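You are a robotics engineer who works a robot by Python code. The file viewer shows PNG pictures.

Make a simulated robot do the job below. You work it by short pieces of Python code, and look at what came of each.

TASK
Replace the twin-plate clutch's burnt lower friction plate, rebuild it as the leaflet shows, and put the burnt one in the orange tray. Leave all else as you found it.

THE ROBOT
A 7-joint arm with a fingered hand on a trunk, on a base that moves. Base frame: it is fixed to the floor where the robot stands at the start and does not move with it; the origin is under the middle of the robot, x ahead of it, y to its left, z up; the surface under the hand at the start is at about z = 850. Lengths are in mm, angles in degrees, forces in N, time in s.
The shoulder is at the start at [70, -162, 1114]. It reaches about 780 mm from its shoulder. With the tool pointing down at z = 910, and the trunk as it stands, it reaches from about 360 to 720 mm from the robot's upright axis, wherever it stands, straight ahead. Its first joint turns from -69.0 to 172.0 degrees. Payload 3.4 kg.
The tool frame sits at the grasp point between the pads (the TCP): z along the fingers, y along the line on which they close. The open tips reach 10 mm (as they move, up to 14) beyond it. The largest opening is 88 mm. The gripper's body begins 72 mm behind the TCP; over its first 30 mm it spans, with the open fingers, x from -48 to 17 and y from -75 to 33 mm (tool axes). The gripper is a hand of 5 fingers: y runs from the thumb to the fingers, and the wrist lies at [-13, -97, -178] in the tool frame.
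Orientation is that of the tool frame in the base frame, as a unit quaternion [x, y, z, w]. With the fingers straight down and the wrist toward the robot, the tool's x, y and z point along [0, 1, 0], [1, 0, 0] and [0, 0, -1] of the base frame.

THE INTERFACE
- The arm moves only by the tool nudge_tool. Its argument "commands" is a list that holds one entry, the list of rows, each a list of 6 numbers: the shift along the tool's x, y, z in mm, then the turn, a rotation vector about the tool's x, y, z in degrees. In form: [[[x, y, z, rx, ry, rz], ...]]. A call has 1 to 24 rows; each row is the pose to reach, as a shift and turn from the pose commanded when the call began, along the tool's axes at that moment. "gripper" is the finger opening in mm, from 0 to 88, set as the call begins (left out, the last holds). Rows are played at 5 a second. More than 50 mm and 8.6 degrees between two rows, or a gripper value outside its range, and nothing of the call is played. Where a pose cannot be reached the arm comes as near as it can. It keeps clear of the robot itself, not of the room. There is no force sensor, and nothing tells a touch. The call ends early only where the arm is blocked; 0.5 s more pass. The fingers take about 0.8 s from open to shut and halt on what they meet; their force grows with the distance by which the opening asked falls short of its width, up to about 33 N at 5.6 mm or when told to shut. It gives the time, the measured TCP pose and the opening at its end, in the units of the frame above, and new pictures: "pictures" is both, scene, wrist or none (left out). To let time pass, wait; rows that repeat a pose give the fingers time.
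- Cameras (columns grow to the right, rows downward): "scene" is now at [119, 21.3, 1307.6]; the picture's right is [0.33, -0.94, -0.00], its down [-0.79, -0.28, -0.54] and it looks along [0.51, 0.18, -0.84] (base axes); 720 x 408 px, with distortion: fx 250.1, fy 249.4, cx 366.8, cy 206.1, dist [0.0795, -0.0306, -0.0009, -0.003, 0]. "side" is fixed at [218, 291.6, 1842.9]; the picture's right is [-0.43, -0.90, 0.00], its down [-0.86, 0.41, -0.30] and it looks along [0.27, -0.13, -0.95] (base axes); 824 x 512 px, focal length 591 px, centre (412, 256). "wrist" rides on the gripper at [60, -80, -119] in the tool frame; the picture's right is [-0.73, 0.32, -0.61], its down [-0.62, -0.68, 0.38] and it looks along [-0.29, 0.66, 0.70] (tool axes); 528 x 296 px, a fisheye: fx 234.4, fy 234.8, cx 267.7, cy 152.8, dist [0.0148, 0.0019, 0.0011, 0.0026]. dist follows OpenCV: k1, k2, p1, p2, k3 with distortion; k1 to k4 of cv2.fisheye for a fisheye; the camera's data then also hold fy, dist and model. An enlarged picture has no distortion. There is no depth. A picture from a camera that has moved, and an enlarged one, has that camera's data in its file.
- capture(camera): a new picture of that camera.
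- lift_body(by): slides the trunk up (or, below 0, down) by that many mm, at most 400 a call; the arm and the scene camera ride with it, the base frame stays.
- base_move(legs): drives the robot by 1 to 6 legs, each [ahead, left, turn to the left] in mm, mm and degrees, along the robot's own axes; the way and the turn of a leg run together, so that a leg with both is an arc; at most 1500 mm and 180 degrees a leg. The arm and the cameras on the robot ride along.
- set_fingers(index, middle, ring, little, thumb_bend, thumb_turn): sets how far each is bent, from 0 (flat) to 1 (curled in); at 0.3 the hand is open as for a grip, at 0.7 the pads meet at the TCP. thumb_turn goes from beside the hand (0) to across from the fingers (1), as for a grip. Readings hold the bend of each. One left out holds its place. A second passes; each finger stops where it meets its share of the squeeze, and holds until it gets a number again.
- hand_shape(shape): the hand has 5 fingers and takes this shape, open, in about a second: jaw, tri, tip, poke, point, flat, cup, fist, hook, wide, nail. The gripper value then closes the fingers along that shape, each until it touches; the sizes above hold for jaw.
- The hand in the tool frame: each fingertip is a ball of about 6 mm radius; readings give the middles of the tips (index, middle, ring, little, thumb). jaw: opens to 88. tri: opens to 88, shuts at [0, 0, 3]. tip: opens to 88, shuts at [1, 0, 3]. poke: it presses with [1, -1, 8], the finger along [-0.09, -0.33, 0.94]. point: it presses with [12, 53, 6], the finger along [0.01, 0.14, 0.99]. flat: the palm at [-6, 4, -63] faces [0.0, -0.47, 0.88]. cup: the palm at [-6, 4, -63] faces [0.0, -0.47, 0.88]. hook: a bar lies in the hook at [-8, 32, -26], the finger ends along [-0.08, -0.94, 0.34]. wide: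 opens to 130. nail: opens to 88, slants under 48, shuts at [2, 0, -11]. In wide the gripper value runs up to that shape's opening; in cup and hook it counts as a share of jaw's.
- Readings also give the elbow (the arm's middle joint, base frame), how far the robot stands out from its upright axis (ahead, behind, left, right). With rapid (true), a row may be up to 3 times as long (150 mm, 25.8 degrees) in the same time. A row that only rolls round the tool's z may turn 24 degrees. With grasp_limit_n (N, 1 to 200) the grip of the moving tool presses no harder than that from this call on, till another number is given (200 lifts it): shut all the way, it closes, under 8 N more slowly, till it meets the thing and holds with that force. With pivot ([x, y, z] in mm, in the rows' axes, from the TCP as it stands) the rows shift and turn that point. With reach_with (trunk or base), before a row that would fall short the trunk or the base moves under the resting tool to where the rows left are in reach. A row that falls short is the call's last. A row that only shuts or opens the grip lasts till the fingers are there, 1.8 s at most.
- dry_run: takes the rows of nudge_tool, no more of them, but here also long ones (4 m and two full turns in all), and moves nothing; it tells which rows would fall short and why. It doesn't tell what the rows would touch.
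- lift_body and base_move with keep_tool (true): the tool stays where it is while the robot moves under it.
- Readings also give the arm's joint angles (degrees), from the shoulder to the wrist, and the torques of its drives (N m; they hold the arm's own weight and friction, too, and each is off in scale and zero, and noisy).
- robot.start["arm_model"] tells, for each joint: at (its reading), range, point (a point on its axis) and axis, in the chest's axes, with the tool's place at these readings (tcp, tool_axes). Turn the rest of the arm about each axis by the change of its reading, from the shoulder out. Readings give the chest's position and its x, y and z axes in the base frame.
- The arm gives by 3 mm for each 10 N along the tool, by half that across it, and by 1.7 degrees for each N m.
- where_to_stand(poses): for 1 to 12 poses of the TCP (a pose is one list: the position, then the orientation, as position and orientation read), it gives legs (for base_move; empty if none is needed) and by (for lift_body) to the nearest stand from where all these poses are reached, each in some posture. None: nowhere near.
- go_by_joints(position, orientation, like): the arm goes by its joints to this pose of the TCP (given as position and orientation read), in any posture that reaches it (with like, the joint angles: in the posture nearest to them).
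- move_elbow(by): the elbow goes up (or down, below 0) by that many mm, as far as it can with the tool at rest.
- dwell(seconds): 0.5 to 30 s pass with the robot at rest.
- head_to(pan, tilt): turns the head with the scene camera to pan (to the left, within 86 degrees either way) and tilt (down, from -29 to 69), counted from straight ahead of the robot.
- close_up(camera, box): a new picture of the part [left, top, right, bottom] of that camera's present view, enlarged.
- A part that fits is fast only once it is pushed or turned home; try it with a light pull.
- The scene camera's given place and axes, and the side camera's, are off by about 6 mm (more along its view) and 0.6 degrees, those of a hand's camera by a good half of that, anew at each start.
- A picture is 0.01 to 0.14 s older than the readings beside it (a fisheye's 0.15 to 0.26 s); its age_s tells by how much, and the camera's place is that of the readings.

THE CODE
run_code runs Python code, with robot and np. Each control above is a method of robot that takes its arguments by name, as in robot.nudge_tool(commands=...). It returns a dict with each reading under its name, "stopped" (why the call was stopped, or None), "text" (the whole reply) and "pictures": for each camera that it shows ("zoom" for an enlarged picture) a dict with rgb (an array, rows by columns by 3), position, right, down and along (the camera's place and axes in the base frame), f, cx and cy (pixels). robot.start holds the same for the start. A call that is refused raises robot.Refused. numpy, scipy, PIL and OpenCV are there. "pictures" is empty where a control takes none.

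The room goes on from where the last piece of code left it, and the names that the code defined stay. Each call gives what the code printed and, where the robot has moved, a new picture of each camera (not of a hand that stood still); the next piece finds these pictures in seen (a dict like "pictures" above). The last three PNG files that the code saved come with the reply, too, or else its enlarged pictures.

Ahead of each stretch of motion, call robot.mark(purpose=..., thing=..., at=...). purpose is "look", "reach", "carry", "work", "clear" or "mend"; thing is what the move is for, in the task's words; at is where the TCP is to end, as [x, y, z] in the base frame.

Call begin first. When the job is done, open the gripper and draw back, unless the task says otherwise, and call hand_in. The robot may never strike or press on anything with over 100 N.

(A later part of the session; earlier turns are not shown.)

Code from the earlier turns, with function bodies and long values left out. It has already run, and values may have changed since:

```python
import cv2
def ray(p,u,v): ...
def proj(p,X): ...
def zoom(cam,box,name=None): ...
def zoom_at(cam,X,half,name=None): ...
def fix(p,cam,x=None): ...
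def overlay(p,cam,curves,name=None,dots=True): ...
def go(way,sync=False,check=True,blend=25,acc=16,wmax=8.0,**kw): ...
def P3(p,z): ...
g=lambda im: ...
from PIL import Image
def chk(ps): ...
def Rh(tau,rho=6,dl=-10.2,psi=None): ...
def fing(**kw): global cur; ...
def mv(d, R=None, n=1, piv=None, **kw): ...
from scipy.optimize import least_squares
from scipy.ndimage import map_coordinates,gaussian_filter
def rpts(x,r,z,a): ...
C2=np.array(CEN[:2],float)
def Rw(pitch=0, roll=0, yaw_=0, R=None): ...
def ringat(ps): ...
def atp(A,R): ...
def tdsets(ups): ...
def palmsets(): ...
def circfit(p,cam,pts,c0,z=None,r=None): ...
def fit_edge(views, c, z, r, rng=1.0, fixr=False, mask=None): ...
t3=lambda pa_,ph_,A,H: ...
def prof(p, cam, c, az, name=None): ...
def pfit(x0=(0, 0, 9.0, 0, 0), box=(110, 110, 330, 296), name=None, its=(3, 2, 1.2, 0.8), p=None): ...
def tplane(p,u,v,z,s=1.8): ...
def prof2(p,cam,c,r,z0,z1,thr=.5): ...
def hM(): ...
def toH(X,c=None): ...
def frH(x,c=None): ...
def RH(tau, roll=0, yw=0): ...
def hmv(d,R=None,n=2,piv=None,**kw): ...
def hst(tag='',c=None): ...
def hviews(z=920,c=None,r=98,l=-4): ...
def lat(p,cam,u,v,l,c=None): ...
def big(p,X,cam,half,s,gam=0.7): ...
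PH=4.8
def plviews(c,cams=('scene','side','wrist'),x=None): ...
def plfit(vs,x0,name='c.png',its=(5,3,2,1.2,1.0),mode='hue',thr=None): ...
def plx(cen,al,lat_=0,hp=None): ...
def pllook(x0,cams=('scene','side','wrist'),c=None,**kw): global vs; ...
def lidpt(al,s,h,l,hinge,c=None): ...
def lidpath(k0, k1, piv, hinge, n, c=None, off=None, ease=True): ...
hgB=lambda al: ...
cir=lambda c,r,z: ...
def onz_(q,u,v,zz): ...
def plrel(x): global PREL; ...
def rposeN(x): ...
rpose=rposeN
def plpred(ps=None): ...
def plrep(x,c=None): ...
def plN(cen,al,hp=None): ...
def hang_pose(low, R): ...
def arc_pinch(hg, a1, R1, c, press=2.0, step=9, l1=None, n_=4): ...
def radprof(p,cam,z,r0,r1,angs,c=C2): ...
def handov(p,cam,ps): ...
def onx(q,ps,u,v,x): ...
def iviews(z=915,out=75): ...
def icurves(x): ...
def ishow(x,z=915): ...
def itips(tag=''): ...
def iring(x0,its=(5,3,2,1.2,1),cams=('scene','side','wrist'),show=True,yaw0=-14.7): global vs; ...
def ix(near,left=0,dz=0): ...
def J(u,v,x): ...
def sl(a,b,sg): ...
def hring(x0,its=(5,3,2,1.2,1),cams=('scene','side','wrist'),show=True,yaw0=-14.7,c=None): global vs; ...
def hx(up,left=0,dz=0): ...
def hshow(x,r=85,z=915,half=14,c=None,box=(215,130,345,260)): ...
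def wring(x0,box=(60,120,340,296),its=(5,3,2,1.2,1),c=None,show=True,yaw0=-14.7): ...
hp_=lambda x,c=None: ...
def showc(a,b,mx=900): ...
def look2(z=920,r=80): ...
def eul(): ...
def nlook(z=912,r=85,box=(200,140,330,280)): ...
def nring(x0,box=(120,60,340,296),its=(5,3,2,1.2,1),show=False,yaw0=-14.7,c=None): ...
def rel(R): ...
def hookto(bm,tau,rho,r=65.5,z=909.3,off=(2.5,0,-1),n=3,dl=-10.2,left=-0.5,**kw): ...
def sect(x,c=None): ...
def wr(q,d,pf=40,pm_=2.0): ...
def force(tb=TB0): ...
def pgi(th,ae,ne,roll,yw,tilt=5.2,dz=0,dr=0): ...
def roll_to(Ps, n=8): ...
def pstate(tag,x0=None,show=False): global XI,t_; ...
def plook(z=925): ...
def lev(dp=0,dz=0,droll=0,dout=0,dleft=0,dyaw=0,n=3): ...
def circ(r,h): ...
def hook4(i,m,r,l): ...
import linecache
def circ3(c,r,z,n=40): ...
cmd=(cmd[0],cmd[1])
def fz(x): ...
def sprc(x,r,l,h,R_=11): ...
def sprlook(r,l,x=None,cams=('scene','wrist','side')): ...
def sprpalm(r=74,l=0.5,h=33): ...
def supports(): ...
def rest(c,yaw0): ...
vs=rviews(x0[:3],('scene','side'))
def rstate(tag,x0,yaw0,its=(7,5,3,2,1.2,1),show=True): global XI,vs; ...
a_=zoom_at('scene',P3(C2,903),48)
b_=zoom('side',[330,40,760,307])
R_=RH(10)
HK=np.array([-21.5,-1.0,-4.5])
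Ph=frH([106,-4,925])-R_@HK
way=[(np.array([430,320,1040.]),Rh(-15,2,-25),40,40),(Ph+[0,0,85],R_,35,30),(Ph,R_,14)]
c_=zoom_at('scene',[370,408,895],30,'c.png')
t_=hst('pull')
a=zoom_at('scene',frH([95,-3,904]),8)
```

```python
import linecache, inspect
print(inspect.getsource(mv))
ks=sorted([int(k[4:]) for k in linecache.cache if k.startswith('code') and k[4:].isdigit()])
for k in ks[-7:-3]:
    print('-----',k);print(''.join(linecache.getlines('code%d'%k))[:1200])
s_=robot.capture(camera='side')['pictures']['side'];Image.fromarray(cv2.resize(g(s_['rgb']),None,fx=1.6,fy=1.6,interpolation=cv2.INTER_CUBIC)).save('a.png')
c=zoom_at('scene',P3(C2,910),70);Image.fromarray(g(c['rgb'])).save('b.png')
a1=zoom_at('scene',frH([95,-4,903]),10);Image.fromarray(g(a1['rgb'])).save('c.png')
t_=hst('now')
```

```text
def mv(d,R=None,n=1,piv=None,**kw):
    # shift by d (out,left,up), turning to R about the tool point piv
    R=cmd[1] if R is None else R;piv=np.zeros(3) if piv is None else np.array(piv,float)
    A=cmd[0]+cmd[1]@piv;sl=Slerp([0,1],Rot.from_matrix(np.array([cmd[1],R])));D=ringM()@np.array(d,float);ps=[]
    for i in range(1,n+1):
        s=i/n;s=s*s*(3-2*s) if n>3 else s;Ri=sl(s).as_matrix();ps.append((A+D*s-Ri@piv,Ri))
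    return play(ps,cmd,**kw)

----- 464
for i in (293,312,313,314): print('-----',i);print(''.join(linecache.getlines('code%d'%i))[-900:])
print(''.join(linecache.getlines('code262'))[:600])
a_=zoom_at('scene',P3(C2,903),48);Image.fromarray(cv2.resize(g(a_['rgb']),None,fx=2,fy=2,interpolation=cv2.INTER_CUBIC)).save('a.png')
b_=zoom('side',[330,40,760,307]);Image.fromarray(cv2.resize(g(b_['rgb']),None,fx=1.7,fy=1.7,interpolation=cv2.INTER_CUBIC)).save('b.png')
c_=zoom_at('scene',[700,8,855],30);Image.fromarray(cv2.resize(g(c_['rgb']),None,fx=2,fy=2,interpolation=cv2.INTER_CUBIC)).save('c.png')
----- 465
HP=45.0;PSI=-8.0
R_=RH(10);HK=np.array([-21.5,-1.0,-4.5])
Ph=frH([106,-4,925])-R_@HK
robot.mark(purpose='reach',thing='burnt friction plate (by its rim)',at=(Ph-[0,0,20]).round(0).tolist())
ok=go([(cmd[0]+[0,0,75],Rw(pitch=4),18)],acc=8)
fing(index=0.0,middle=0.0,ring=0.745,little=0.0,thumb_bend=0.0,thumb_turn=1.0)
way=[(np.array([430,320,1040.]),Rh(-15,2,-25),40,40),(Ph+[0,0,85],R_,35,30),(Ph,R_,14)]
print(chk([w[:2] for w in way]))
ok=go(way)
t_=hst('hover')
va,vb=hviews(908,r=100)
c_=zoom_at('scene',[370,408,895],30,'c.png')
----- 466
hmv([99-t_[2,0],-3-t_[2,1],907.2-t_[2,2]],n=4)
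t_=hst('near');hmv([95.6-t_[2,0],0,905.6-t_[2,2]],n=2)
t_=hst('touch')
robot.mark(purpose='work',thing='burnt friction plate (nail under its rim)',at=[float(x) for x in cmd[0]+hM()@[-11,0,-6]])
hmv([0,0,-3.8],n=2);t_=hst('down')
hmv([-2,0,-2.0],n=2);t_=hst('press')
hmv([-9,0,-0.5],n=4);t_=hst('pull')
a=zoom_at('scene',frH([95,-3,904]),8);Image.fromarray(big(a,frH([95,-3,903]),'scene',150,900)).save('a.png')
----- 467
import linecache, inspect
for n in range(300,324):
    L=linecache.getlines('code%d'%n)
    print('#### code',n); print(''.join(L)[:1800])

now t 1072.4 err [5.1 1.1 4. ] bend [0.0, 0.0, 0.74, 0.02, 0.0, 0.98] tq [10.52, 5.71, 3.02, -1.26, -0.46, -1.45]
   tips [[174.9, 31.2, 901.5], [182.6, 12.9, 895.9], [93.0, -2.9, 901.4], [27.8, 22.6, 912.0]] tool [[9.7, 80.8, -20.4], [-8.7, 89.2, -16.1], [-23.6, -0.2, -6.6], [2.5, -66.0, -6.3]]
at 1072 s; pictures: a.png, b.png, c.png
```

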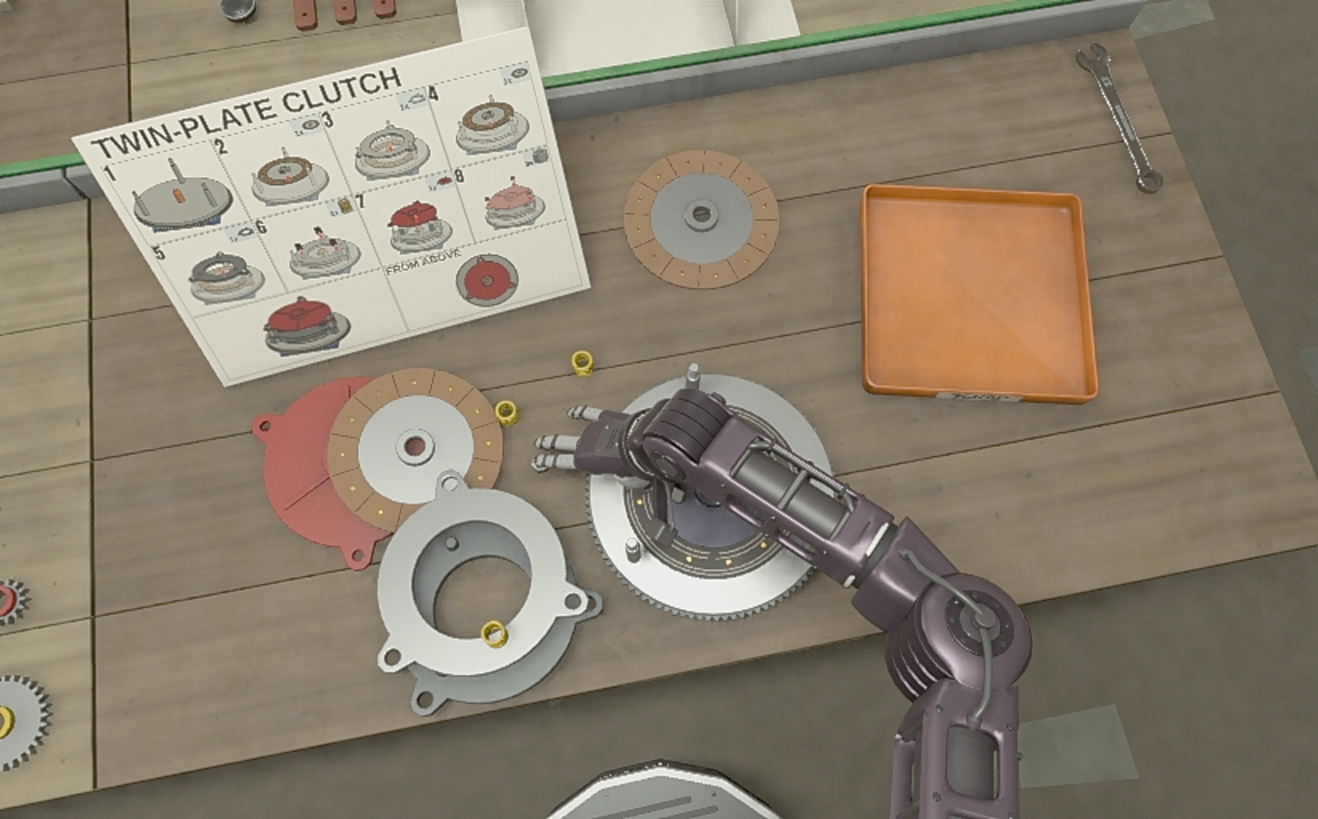

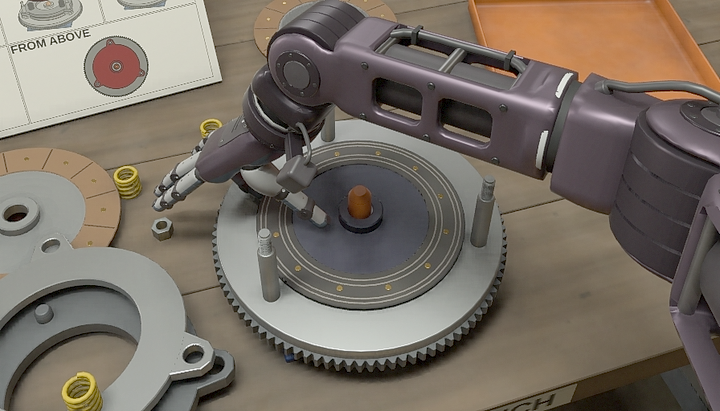

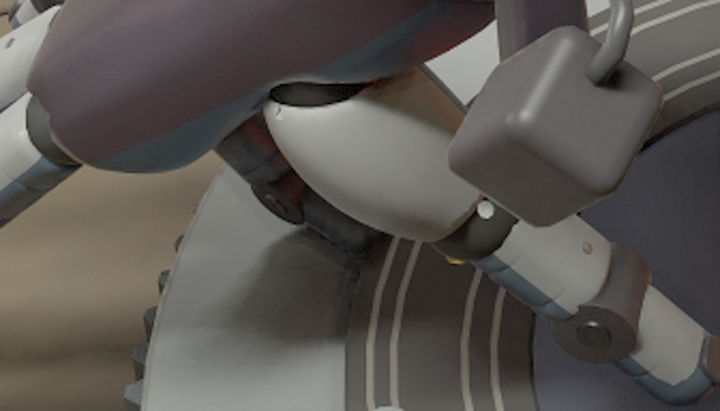

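```python
hgB=lambda al:(-98.2+4.8*np.sin(np.radians(al)),898.0)
robot.mark(purpose='work',thing='burnt friction plate (lift its rim)',at=[float(x) for x in cmd[0]+[0,0,25]])
hmv([-1,0,3.5],RH(19),n=4,piv=[-20.7,-1,-3.9]);t_=hst('pitch')
hmv([0,0,6],n=3);t_=hst('lift')
a1=zoom_at('scene',frH([80,0,907]),16);Image.fromarray(g(a1['rgb'])).save('a.png')
b=zoom('wrist',[200,140,330,260]);Image.fromarray(g(b['rgb'])).save('b.png')
XB=pllook(plx(frH([-2,0,901]),2),mode='lum',its=(6,4,2,1.2,1))
```

```text
pitch t 1073.8 err [5.6 0.9 3. ] bend [0.0, 0.0, 0.73, 0.02, 0.0, 0.98] tq [11.84, 6.16, 2.75, -1.27, -0.47, -2.35]
   tips [[173.8, 31.3, 891.3], [180.6, 13.0, 884.5], [91.6, -2.9, 900.5], [30.1, 22.2, 923.9]] tool [[9.7, 80.8, -20.4], [-8.7, 89.2, -16.1], [-23.4, -0.5, -3.3], [2.5, -66.0, -6.3]]
lift t 1074.9 err [ 3.4  1.3 -0.4] bend [0.0, 0.0, 0.73, 0.02, 0.0, 0.98] tq [14.35, 5.77, 4.53, -0.08, -0.22, -2.1]
   tips [[171.5, 31.8, 893.3], [178.3, 13.5, 886.4], [92.3, -2.7, 904.1], [28.1, 22.4, 927.0]] tool [[9.7, 80.8, -20.4], [-8.7, 89.2, -16.1], [-23.6, 1.8, -5.2], [2.5, -66.0, -6.3]]
plate [393.4 150.  899.7   0.8   1.1] 731 0.16
 centre [ -0.3   0.7 899.7] tilt 1.4 dir 55.6 hi [ 89.4  17.5 901.9] lo [-90.  -16.4 897.6]
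 tips (r, h) [[174.4, -10.6], [178.8, -17.5], [92.8, 2.2], [36.3, 26.6]] in tool [-18.9 -84.4  28.7] [ 0.   -0.34 -0.94]
at 1075 s; pictures: scene, wrist, side, a.png, b.png
```

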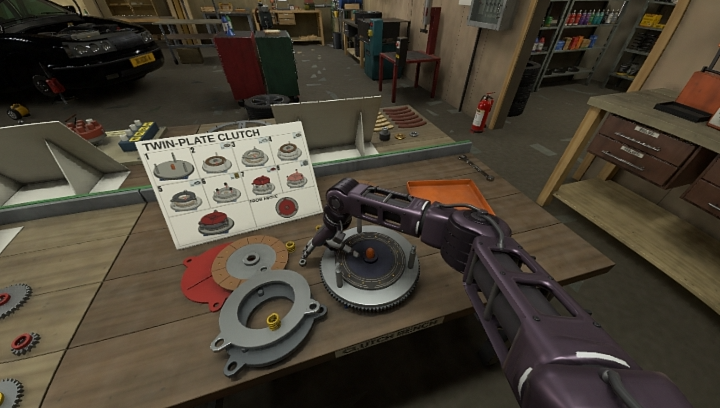

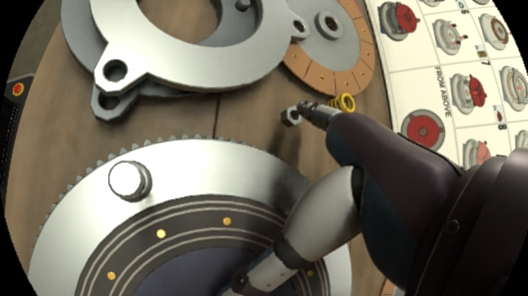

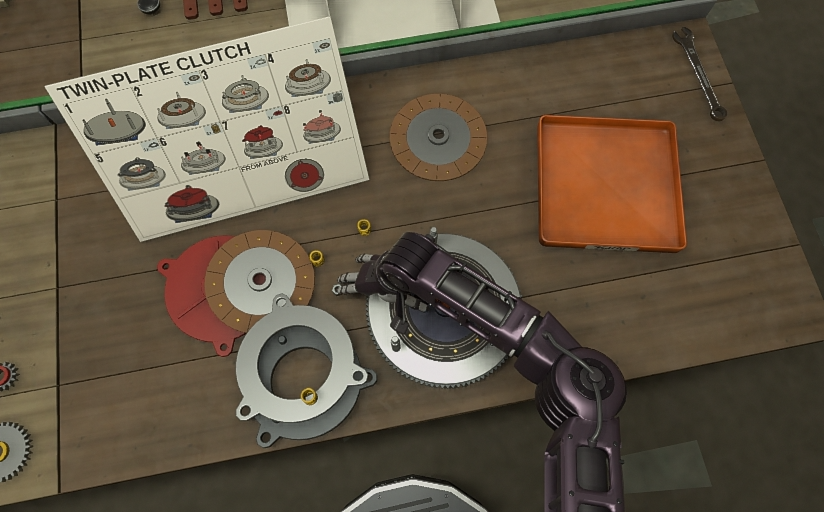

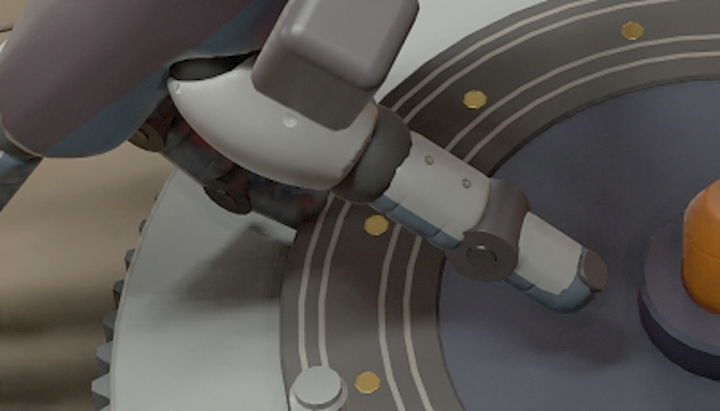

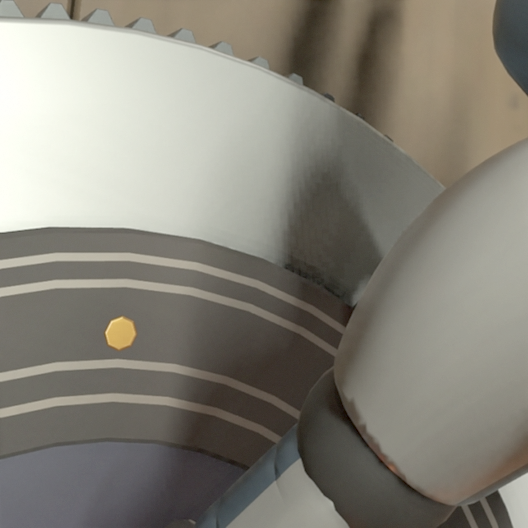

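```python
hmv([-0.5,0,15],RH(19,7),n=7,piv=[-23,1.0,-3.9]);t_=hst('lift')
XB=pllook(plx(frH([-3,0,906]),6),mode='lum',its=(6,4,2,1.2,1))
a1=zoom_at('scene',frH([80,0,915]),16);Image.fromarray(g(a1['rgb'])).save('a.png')
b=zoom('wrist',[200,140,330,260]);Image.fromarray(g(b['rgb'])).save('b.png')
```

```text
lift t 1077.0 err [3.9 0.3 0.4] bend [0.0, 0.0, 0.72, 0.02, 0.0, 0.98] tq [14.21, 5.56, 5.08, -0.54, -0.4, -1.8]
   tips [[171.5, 29.1, 904.9], [178.2, 10.1, 900.2], [93.1, -2.8, 918.5], [28.1, 24.2, 939.7]] tool [[9.7, 80.8, -20.4], [-8.7, 89.2, -16.1], [-22.7, 3.1, -4.3], [2.5, -66.0, -6.3]]
plate [394.5 150.3 905.2   5.    3.7] 656 0.19
 centre [  0.7   0.2 905.2] tilt 6.2 dir 36.3 hi [ 90.5 -13.2 915.1] lo [-89.   13.9 895.3]
 tips (r, h) [[172.2, -18.2], [176.3, -23.8], [93.3, 3.2], [38.8, 31.8]] in tool [-17.1 -80.1  37.7] [-0.1  -0.42 -0.9 ]
at 1077 s; pictures: scene, wrist, side, a.png, b.png
```

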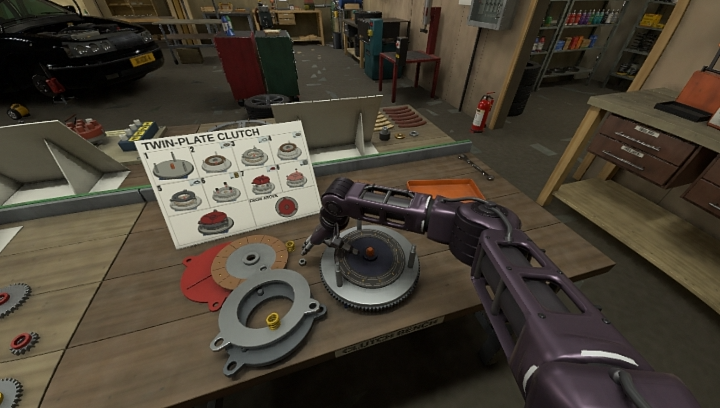

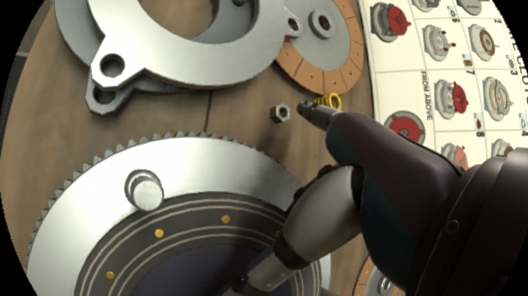

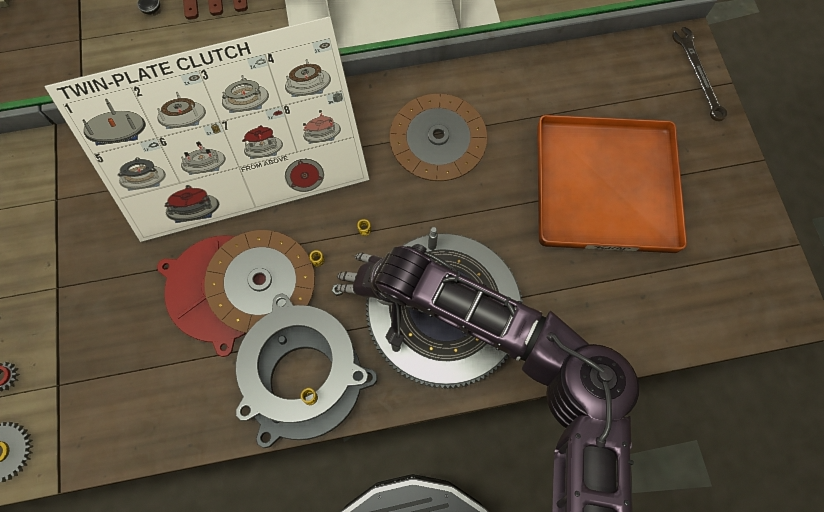

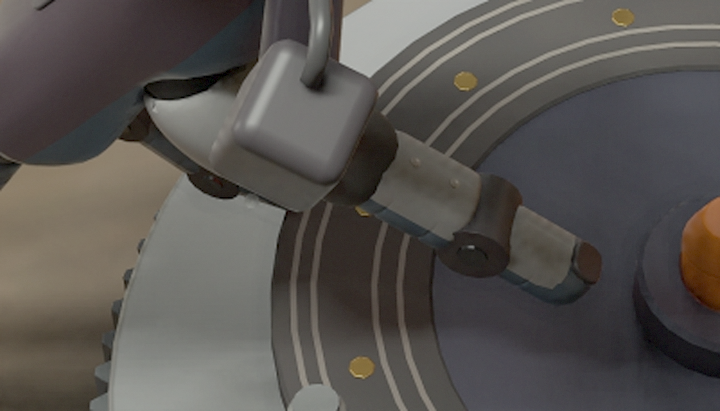

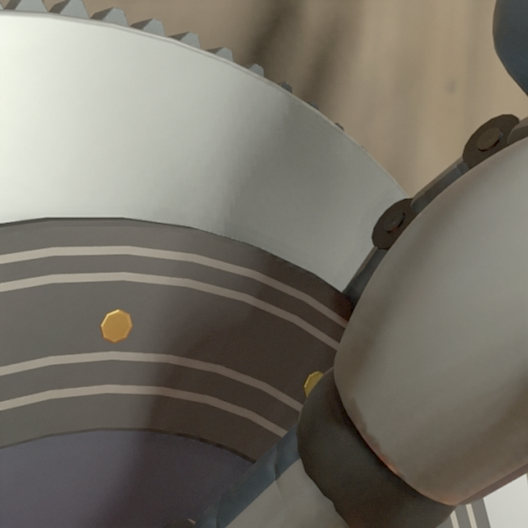

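```python
hmv([-0.5,-2,3],RH(15.5,10.5),n=4,piv=[-20.7,1.6,-5.3]);t_=hst('roll')
x_=pllook(XB,name=None,mode='lum')
assert toH(rpose(x_)[0])[2]>905.5
fing(index=0.77,middle=0.77,thumb_turn=1.0)
t_=hst('in');XB=pllook(x_,mode='lum',its=(8,5,3,2,1.2,1))
a1=zoom_at('scene',frH([80,0,920]),16);Image.fromarray(g(a1['rgb'])).save('a.png')
b=zoom('wrist',[220,120,340,240]);Image.fromarray(g(b['rgb'])).save('b.png')
```

```text
roll t 1078.3 err [3.4 1.6 0.2] bend [0.0, 0.0, 0.72, 0.02, 0.0, 0.98] tq [14.15, 5.91, 5.51, -1.07, -0.58, -1.72]
   tips [[171.0, 28.3, 910.5], [178.2, 9.2, 907.5], [92.3, -5.3, 922.2], [25.9, 24.1, 937.3]] tool [[9.7, 80.8, -20.4], [-8.7, 89.2, -16.1], [-24.5, 3.0, -4.6], [2.5, -66.0, -6.3]]
plate [395.2 150.1 904.5   5.3   2.9] 557 0.19
 centre [  1.   -0.5 904.5] tilt 6.1 dir 28.9 hi [ 88.3 -25.5 914.1] lo [-86.1  24.8 894.9]
 tips (r, h) [[172.2, -10.4], [176.8, -14.7], [92.7, 8.2], [36.7, 30.8]] in tool [-15.6 -80.4  35.7] [-0.15 -0.36 -0.92]
Traceback (most recent call last):
  File "code473", line 3, in <module>
    assert toH(rpose(x_)[0])[2]>905.5
           ^^^^^^^^^^^^^^^^^^^^^^^^^^
AssertionError
at 1078 s; pictures: scene, wrist, side, 4650_zoom.png, 4652_zoom.png, 4654_zoom.png
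```

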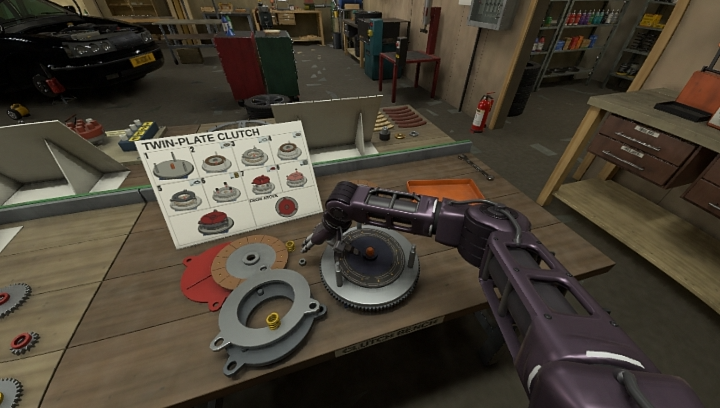

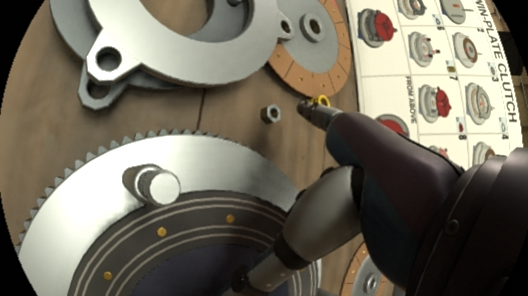

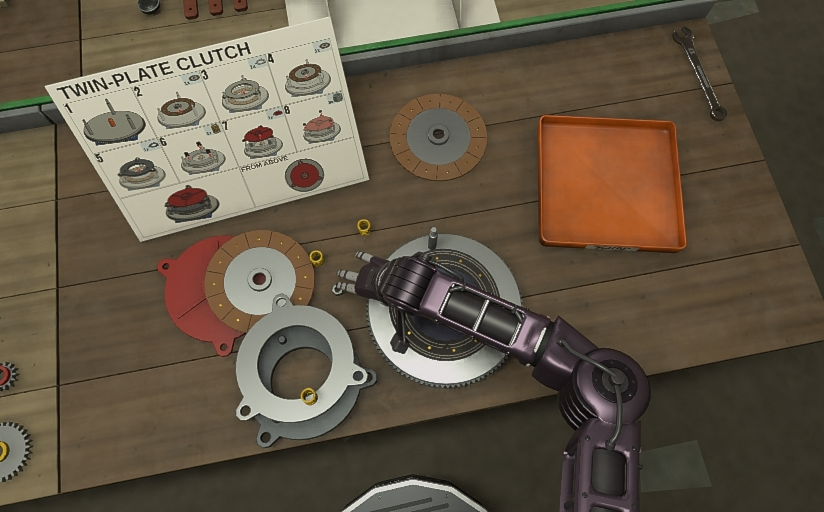

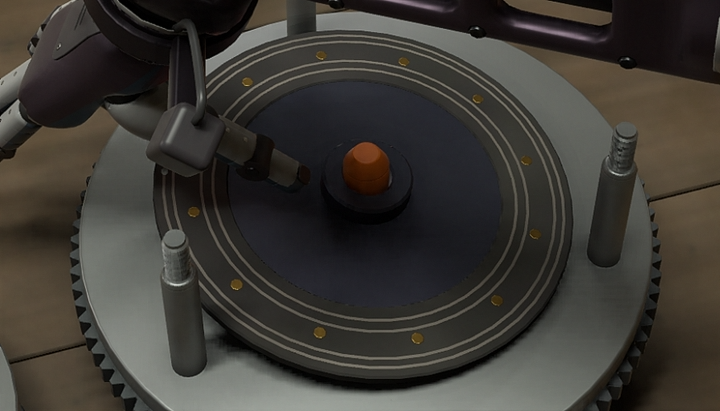

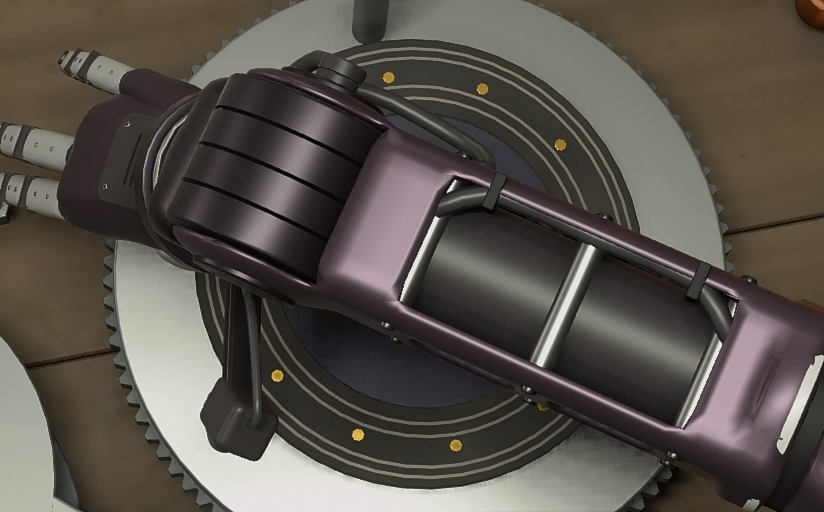

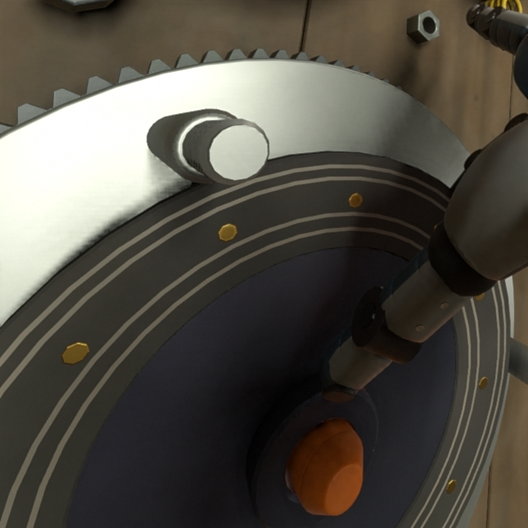

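```python
XB=x_
a1=zoom_at('scene',frH([0,0,920]),9);Image.fromarray(cv2.resize(g(a1['rgb']),None,fx=1.5,fy=1.5,interpolation=cv2.INTER_CUBIC)).save('a.png')
w=robot.capture(camera='wrist')['pictures']['wrist'];print(proj(w,np.array([frH([0,0,920]),frH([92,-5,920])])))
b=zoom('wrist',[225,150,315,240]);Image.fromarray(cv2.resize(g(b['rgb']),None,fx=1.5,fy=1.5,interpolation=cv2.INTER_CUBIC)).save('b.png')
c=zoom('wrist',[160,236,260,296]);Image.fromarray(cv2.resize(g(c['rgb']),None,fx=1.5,fy=1.5,interpolation=cv2.INTER_CUBIC)).save('c.png')
```

```text
[[219.31 325.07]
 [293.23 209.4 ]]
at 1078 s; pictures: a.png, b.png, c.png
```

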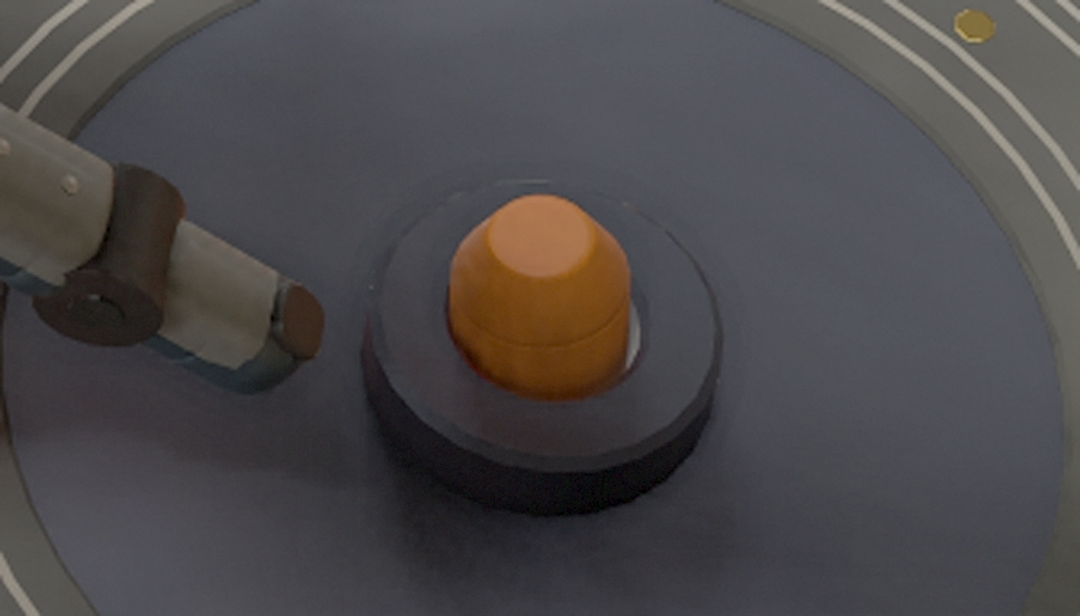

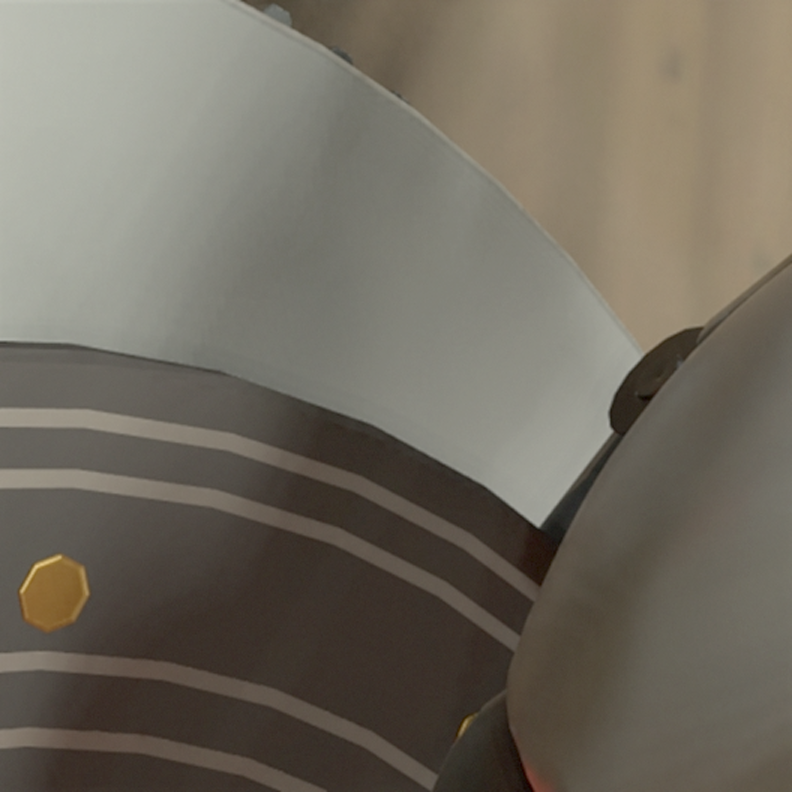

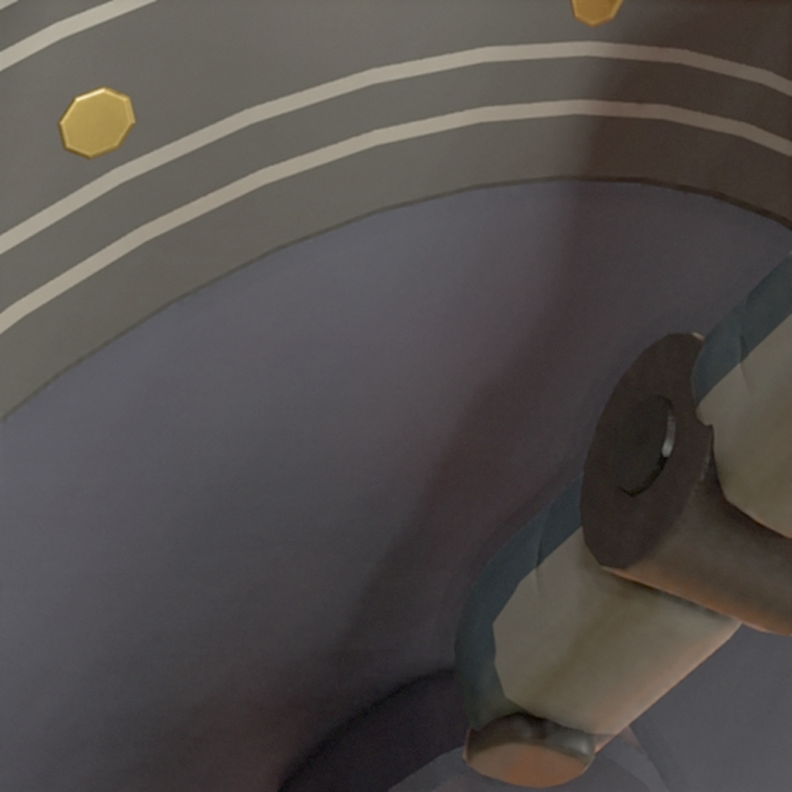

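```python
fing(index=0.75,middle=0.75,thumb_turn=1.0)
t_=hst('in');XB=pllook(XB,mode='lum',its=(8,5,3,2,1.2,1))
a1=zoom_at('scene',frH([0,0,920]),9);Image.fromarray(cv2.resize(g(a1['rgb']),None,fx=1.5,fy=1.5,interpolation=cv2.INTER_CUBIC)).save('a.png')
b=zoom('wrist',[220,130,330,240]);Image.fromarray(cv2.resize(g(b['rgb']),None,fx=1.5,fy=1.5,interpolation=cv2.INTER_CUBIC)).save('b.png')
```

```text
1079.6 bend [0.45, 0.42, 0.74, 0.02, 0.0, 0.97] tips [[7.6, 30.2, 4.4], [-11.0, 34.3, 8.3], [-23.3, -0.9, -6.0], [2.5, -66.0, -6.3]] None
in t 1079.6 err [8.5 2.6 1.4] bend [0.45, 0.42, 0.74, 0.02, 0.0, 0.97] tq [12.04, 8.41, 3.75, -1.11, -0.48, -3.46]
   tips [[120.9, 24.7, 902.2], [124.0, 5.6, 900.8], [93.8, -2.7, 925.5], [30.8, 25.1, 937.9]] tool [[7.6, 30.2, 4.4], [-11.0, 34.3, 8.3], [-23.3, -0.9, -6.0], [2.5, -66.0, -6.3]]
plate [396.7 150.1 900.7   8.    1.1] 533 0.25
 centre [  2.1  -1.6 900.7] tilt 8.0 dir 7.5 hi [ 73.8 -56.6 913.4] lo [-69.9  53.1 887.9]
 tips (r, h) [[121.3, -9.4], [121.5, -12.8], [94.0, 14.4], [40.3, 35.9]] in tool [-16.8 -83.2  41.1] [-0.09 -0.36 -0.93]
at 1080 s; pictures: scene, wrist, side, a.png, b.png
```

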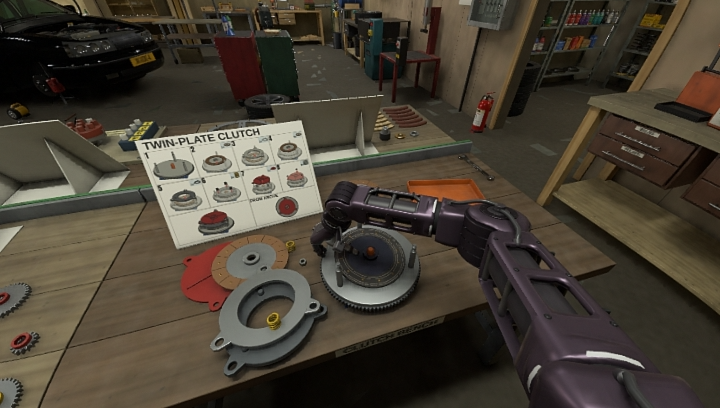

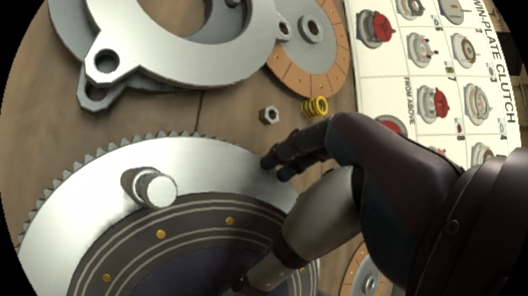

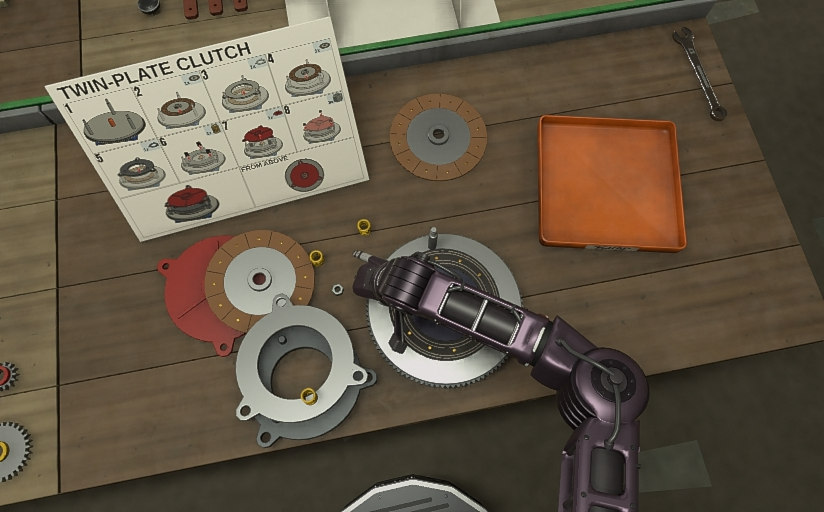

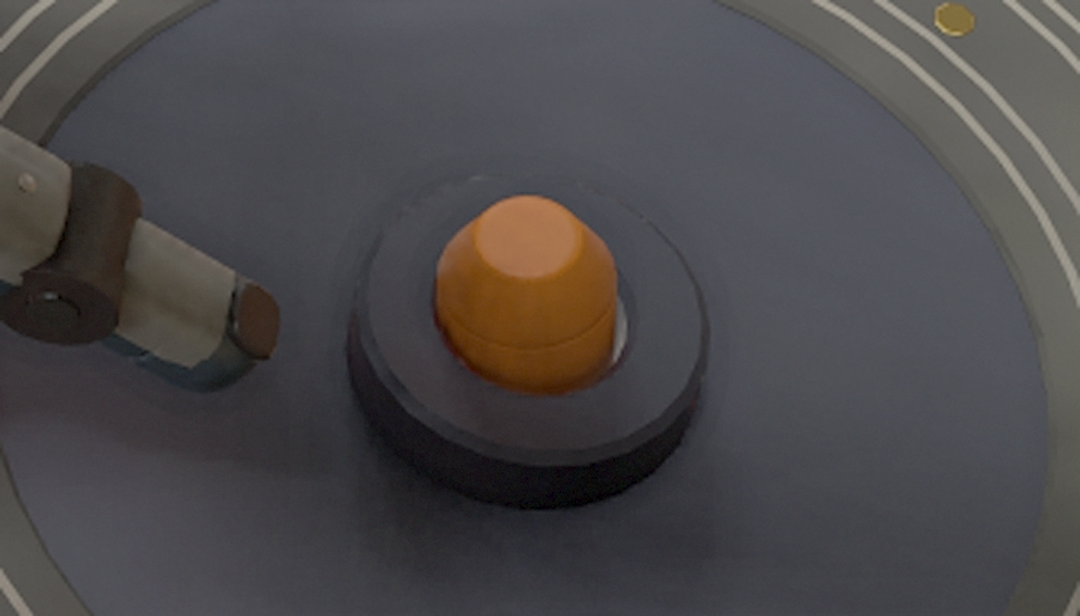

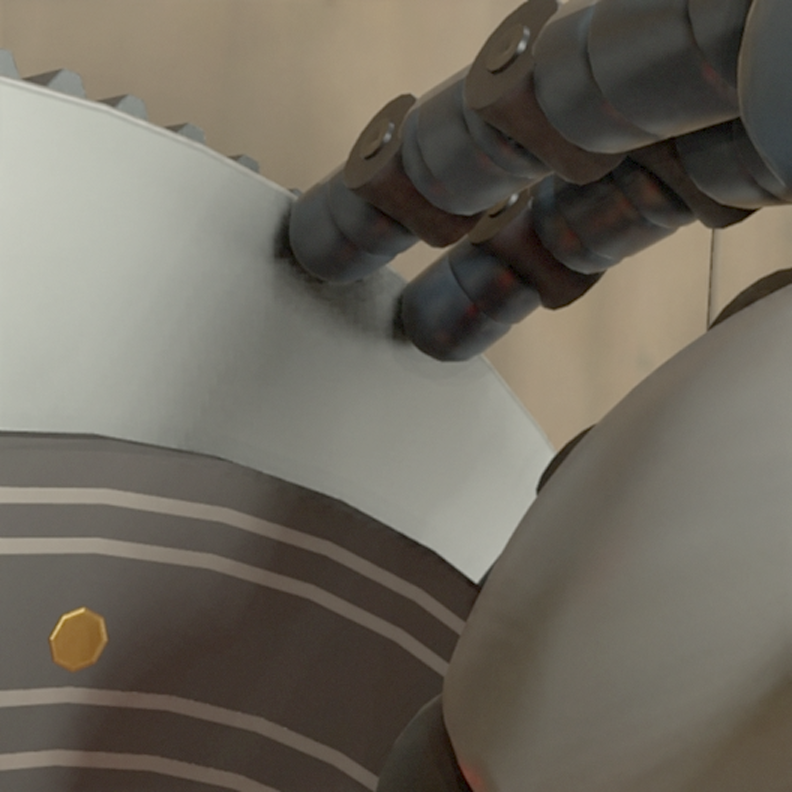

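```python
from scipy import ndimage as ndi
def rivets(p):
    im=gaussian_filter(p['rgb'].astype(np.float32),(1,1,0))+4
    m=(im[...,0]/im[...,2]>1.75)&(im[...,1]/im[...,0]>0.62)&(im[...,1]/im[...,0]<0.97)&(im[...,0]>35)
    lab,n=ndi.label(m);out=[]
    for k,s in enumerate(ndi.find_objects(lab)):
        mm=lab[s]==k+1;A=mm.sum();h,w=mm.shape
        if A<12 or A>2500 or max(h,w)>2.6*min(h,w) or A<0.5*h*w: continue
        yy,xx=np.nonzero(mm);out.append((xx.mean()+s[1].start,yy.mean()+s[0].start,A))
    return np.array(out).reshape(-1,3)
def rivfit(x0,vs_=None,rr=None,c=None,show='c.png',tol=9):
    vs_=vs_ or plviews(np.array(x0)[:3],('scene','side','wrist'),np.array(x0));obs=[]
    c0,R0_=rpose(np.array(x0,float))
    for cam,p in vs_:
        q=fix(p,cam)
        for u,v,A in rivets(p):
            o,d=ray(q,u,v);t=((c0+R0_[:,2]*5-o)@R0_[:,2])/(d@R0_[:,2]);L=(o+d*t-c0)@R0_
            if abs(np.hypot(*L[:2])-76)<tol: obs.append((cam,q,u,v,np.arctan2(L[1],L[0]),t))
    an=np.array([o[4] for o in obs]);ph=np.angle(np.exp(12j*an).mean())/12;k=np.round((an-ph)/(np.pi/6))
    def res(y):
        r=[]
        for (cam,q,u,v,a,t),kk in zip(obs,k):
            P=rpts(y[:len(x0)],y[-1] if rr is None else rr,5.0,np.array([y[-2]+kk*np.pi/6]));r+=list((proj(q,P)[0]-[u,v])*t/q['f'])
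        return np.array(r)
    s=least_squares(res,np.r_[x0,ph,76.],loss='soft_l1',f_scale=.5);y=s.x
    print('rivets',[sum(o[0]==c_ for o in obs) for c_ in('scene','side','wrist')],'r',y[-1].round(2),'ph',np.degrees(y[-2]).round(1),'rms',np.sqrt((res(y)**2).mean()).round(2),y[:len(x0)].round(1));plrep(y[:len(x0)],c)
    if show:
        ims=[];a=np.linspace(0,2*np.pi,120)
        for cam,p in vs_:
            im=overlay(dict(p,rgb=g(p['rgb'])),cam,[rpts(y[:len(x0)],91.3,PH,a),rpts(y[:len(x0)],20.2,12.3,a[::2])])
            im=np.ascontiguousarray(im)
            for o in obs:
                if o[0]==cam: cv2.circle(im,(int(o[2]),int(o[3])),9,(0,255,0),1)
            ims.append(cv2.resize(im,None,fx=460/im.shape[0],fy=460/im.shape[0],interpolation=cv2.INTER_AREA))
        Image.fromarray(np.hstack(ims)).save(show)
    return y[:len(x0)]
x0=plx(frH([0,0,908]),6.5)
XB=rivfit(x0)
for cam in('scene','side','wrist'):
    v_=[v for v in vs if v[0]==cam];rivfit(XB,v_,rr=75.5,show=None)
```

```text
rivets [11, 7, 6] r 76.67 ph 14.6 rms 1.02 [396.4 151.1 907.9   5.3   5.6]
 centre [  2.6  -0.6 907.9] tilt 7.7 dir 46.8 hi [ 93.    2.7 920.2] lo [-87.9  -3.4 895.7]
 tips (r, h) [[119.2, -21.6], [119.6, -23.4], [92.8, 5.2], [41.0, 25.8]] in tool [-17.1 -84.6  33.9] [-0.18 -0.38 -0.91]
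rivets [11, 0, 0] r 76.0 ph 14.7 rms 0.03 [392.8 153.1 913.7   6.3   5.8]
 centre [  1.4   3.3 913.7] tilt 8.5 dir 42.6 hi [ 91.6  -0.5 927.2] lo [-88.8   6.8 900.3]
 tips (r, h) [[118.5, -28.9], [119.4, -30.9], [93.4, -2.0], [39.1, 19.7]] in tool [-14.3 -87.4  28. ] [-0.17 -0.4  -0.9 ]
rivets [0, 7, 0] r 76.0 ph 14.6 rms 0.36 [393.6 152.  916.7   7.1   6.3]
 centre [  1.2   2.  916.7] tilt 9.5 dir 41.7 hi [ 91.1  -3.4 931.8] lo [-88.7   7.  901.7]
 tips (r, h) [[117.9, -33.8], [118.6, -36.0], [92.9, -6.6], [39.9, 16.2]] in tool [-16.1 -88.3  25.4] [-0.16 -0.41 -0.9 ]
rivets [0, 0, 6] r 76.0 ph 14.5 rms 0.08 [395.7 154.5 909.5   6.    5.6]
 centre [  4.5   2.2 909.5] tilt 8.2 dir 42.8 hi [ 94.8  -0.9 922.5] lo [-85.8   5.7 896.6]
 tips (r, h) [[116.4, -23.6], [117.2, -25.6], [90.9, 3.2], [37.7, 24.5]] in tool [-14.7 -83.3  31.4] [-0.17 -0.39 -0.91]
at 1080 s; pictures: none, as the robot has not moved
```

```python
def rivone(x0,cam='scene',c=None,rr=75.2):
    v_=plviews(np.array(x0)[:3],(cam,),np.array(x0));return rivfit(x0,v_,rr=rr,c=c,show=None)
hmv([0.5,0,3],n=3);t_=hst('lift')
fing(index=0.76,middle=0.76,thumb_turn=1.0)
t_=hst('in');XB=rivone(plx(frH([1,3,913]),9.5));x_=rivone(XB,'wrist')
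a1=zoom_at('scene',frH([0,0,925]),9);Image.fromarray(cv2.resize(g(a1['rgb']),None,fx=1.5,fy=1.5,interpolation=cv2.INTER_CUBIC)).save('a.png')
b=zoom('wrist',[220,130,330,240]);Image.fromarray(cv2.resize(g(b['rgb']),None,fx=1.5,fy=1.5,interpolation=cv2.INTER_CUBIC)).save('b.png')
```

```text
lift t 1080.9 err [-0.  -0.6 -0.2] bend [0.68, 0.63, 0.74, 0.02, 0.0, 0.98] tq [14.08, 0.0, 5.68, 0.64, -0.03, 0.18]
   tips [[93.5, 20.8, 909.7], [96.3, 5.5, 910.7], [83.9, -5.6, 927.7], [23.0, 22.8, 939.9]] tool [[6.1, 10.0, 3.7], [-9.2, 13.2, 4.6], [-23.2, -2.7, -6.2], [2.5, -66.0, -6.3]]
1081.8 bend [0.76, 0.76, 0.74, 0.02, 0.0, 0.98] tips [[3.8, -5.0, -4.5], [-9.1, -4.6, -6.3], [-23.2, -2.7, -6.2], [2.5, -66.0, -6.3]] None
in t 1081.8 err [-0.5  0.5  0.7] bend [0.76, 0.76, 0.74, 0.02, 0.0, 0.98] tq [13.45, 0.24, 5.73, 0.71, -0.01, 0.27]
   tips [[80.8, 21.9, 922.7], [81.7, 9.5, 926.6], [83.5, -4.5, 928.6], [22.6, 24.0, 940.8]] tool [[3.8, -5.0, -4.5], [-9.1, -4.6, -6.3], [-23.2, -2.7, -6.2], [2.5, -66.0, -6.3]]
rivets [9, 0, 0] r 76.0 ph -14.5 rms 0.04 [390.1 153.4 903.1  -0.1   0.2]
 centre [ -0.3   5.4 903.1] tilt 0.2 dir 119.0 hi [ 24.6  93.2 903.5] lo [-25.6 -82.3 902.8]
 tips (r, h) [[82.8, 19.4], [82.1, 23.4], [84.3, 25.4], [29.6, 37.5]] in tool [ -8.9 -77.1  38.7] [-0.19 -0.27 -0.95]
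rivets [0, 0, 6] r 76.0 ph -14.7 rms 0.03 [391.9 151.9 898.   -0.1   0.2]
 centre [ -0.1   3.1 898. ] tilt 0.2 dir 126.5 hi [ 13.2  93.5 898.3] lo [-13.7 -87.2 897.7]
 tips (r, h) [[83.1, 24.6], [82.0, 28.6], [83.9, 30.6], [30.9, 42.7]] in tool [-10.2 -75.5  43.9] [-0.18 -0.27 -0.95]
at 1082 s; pictures: scene, wrist, side, a.png, b.png
```

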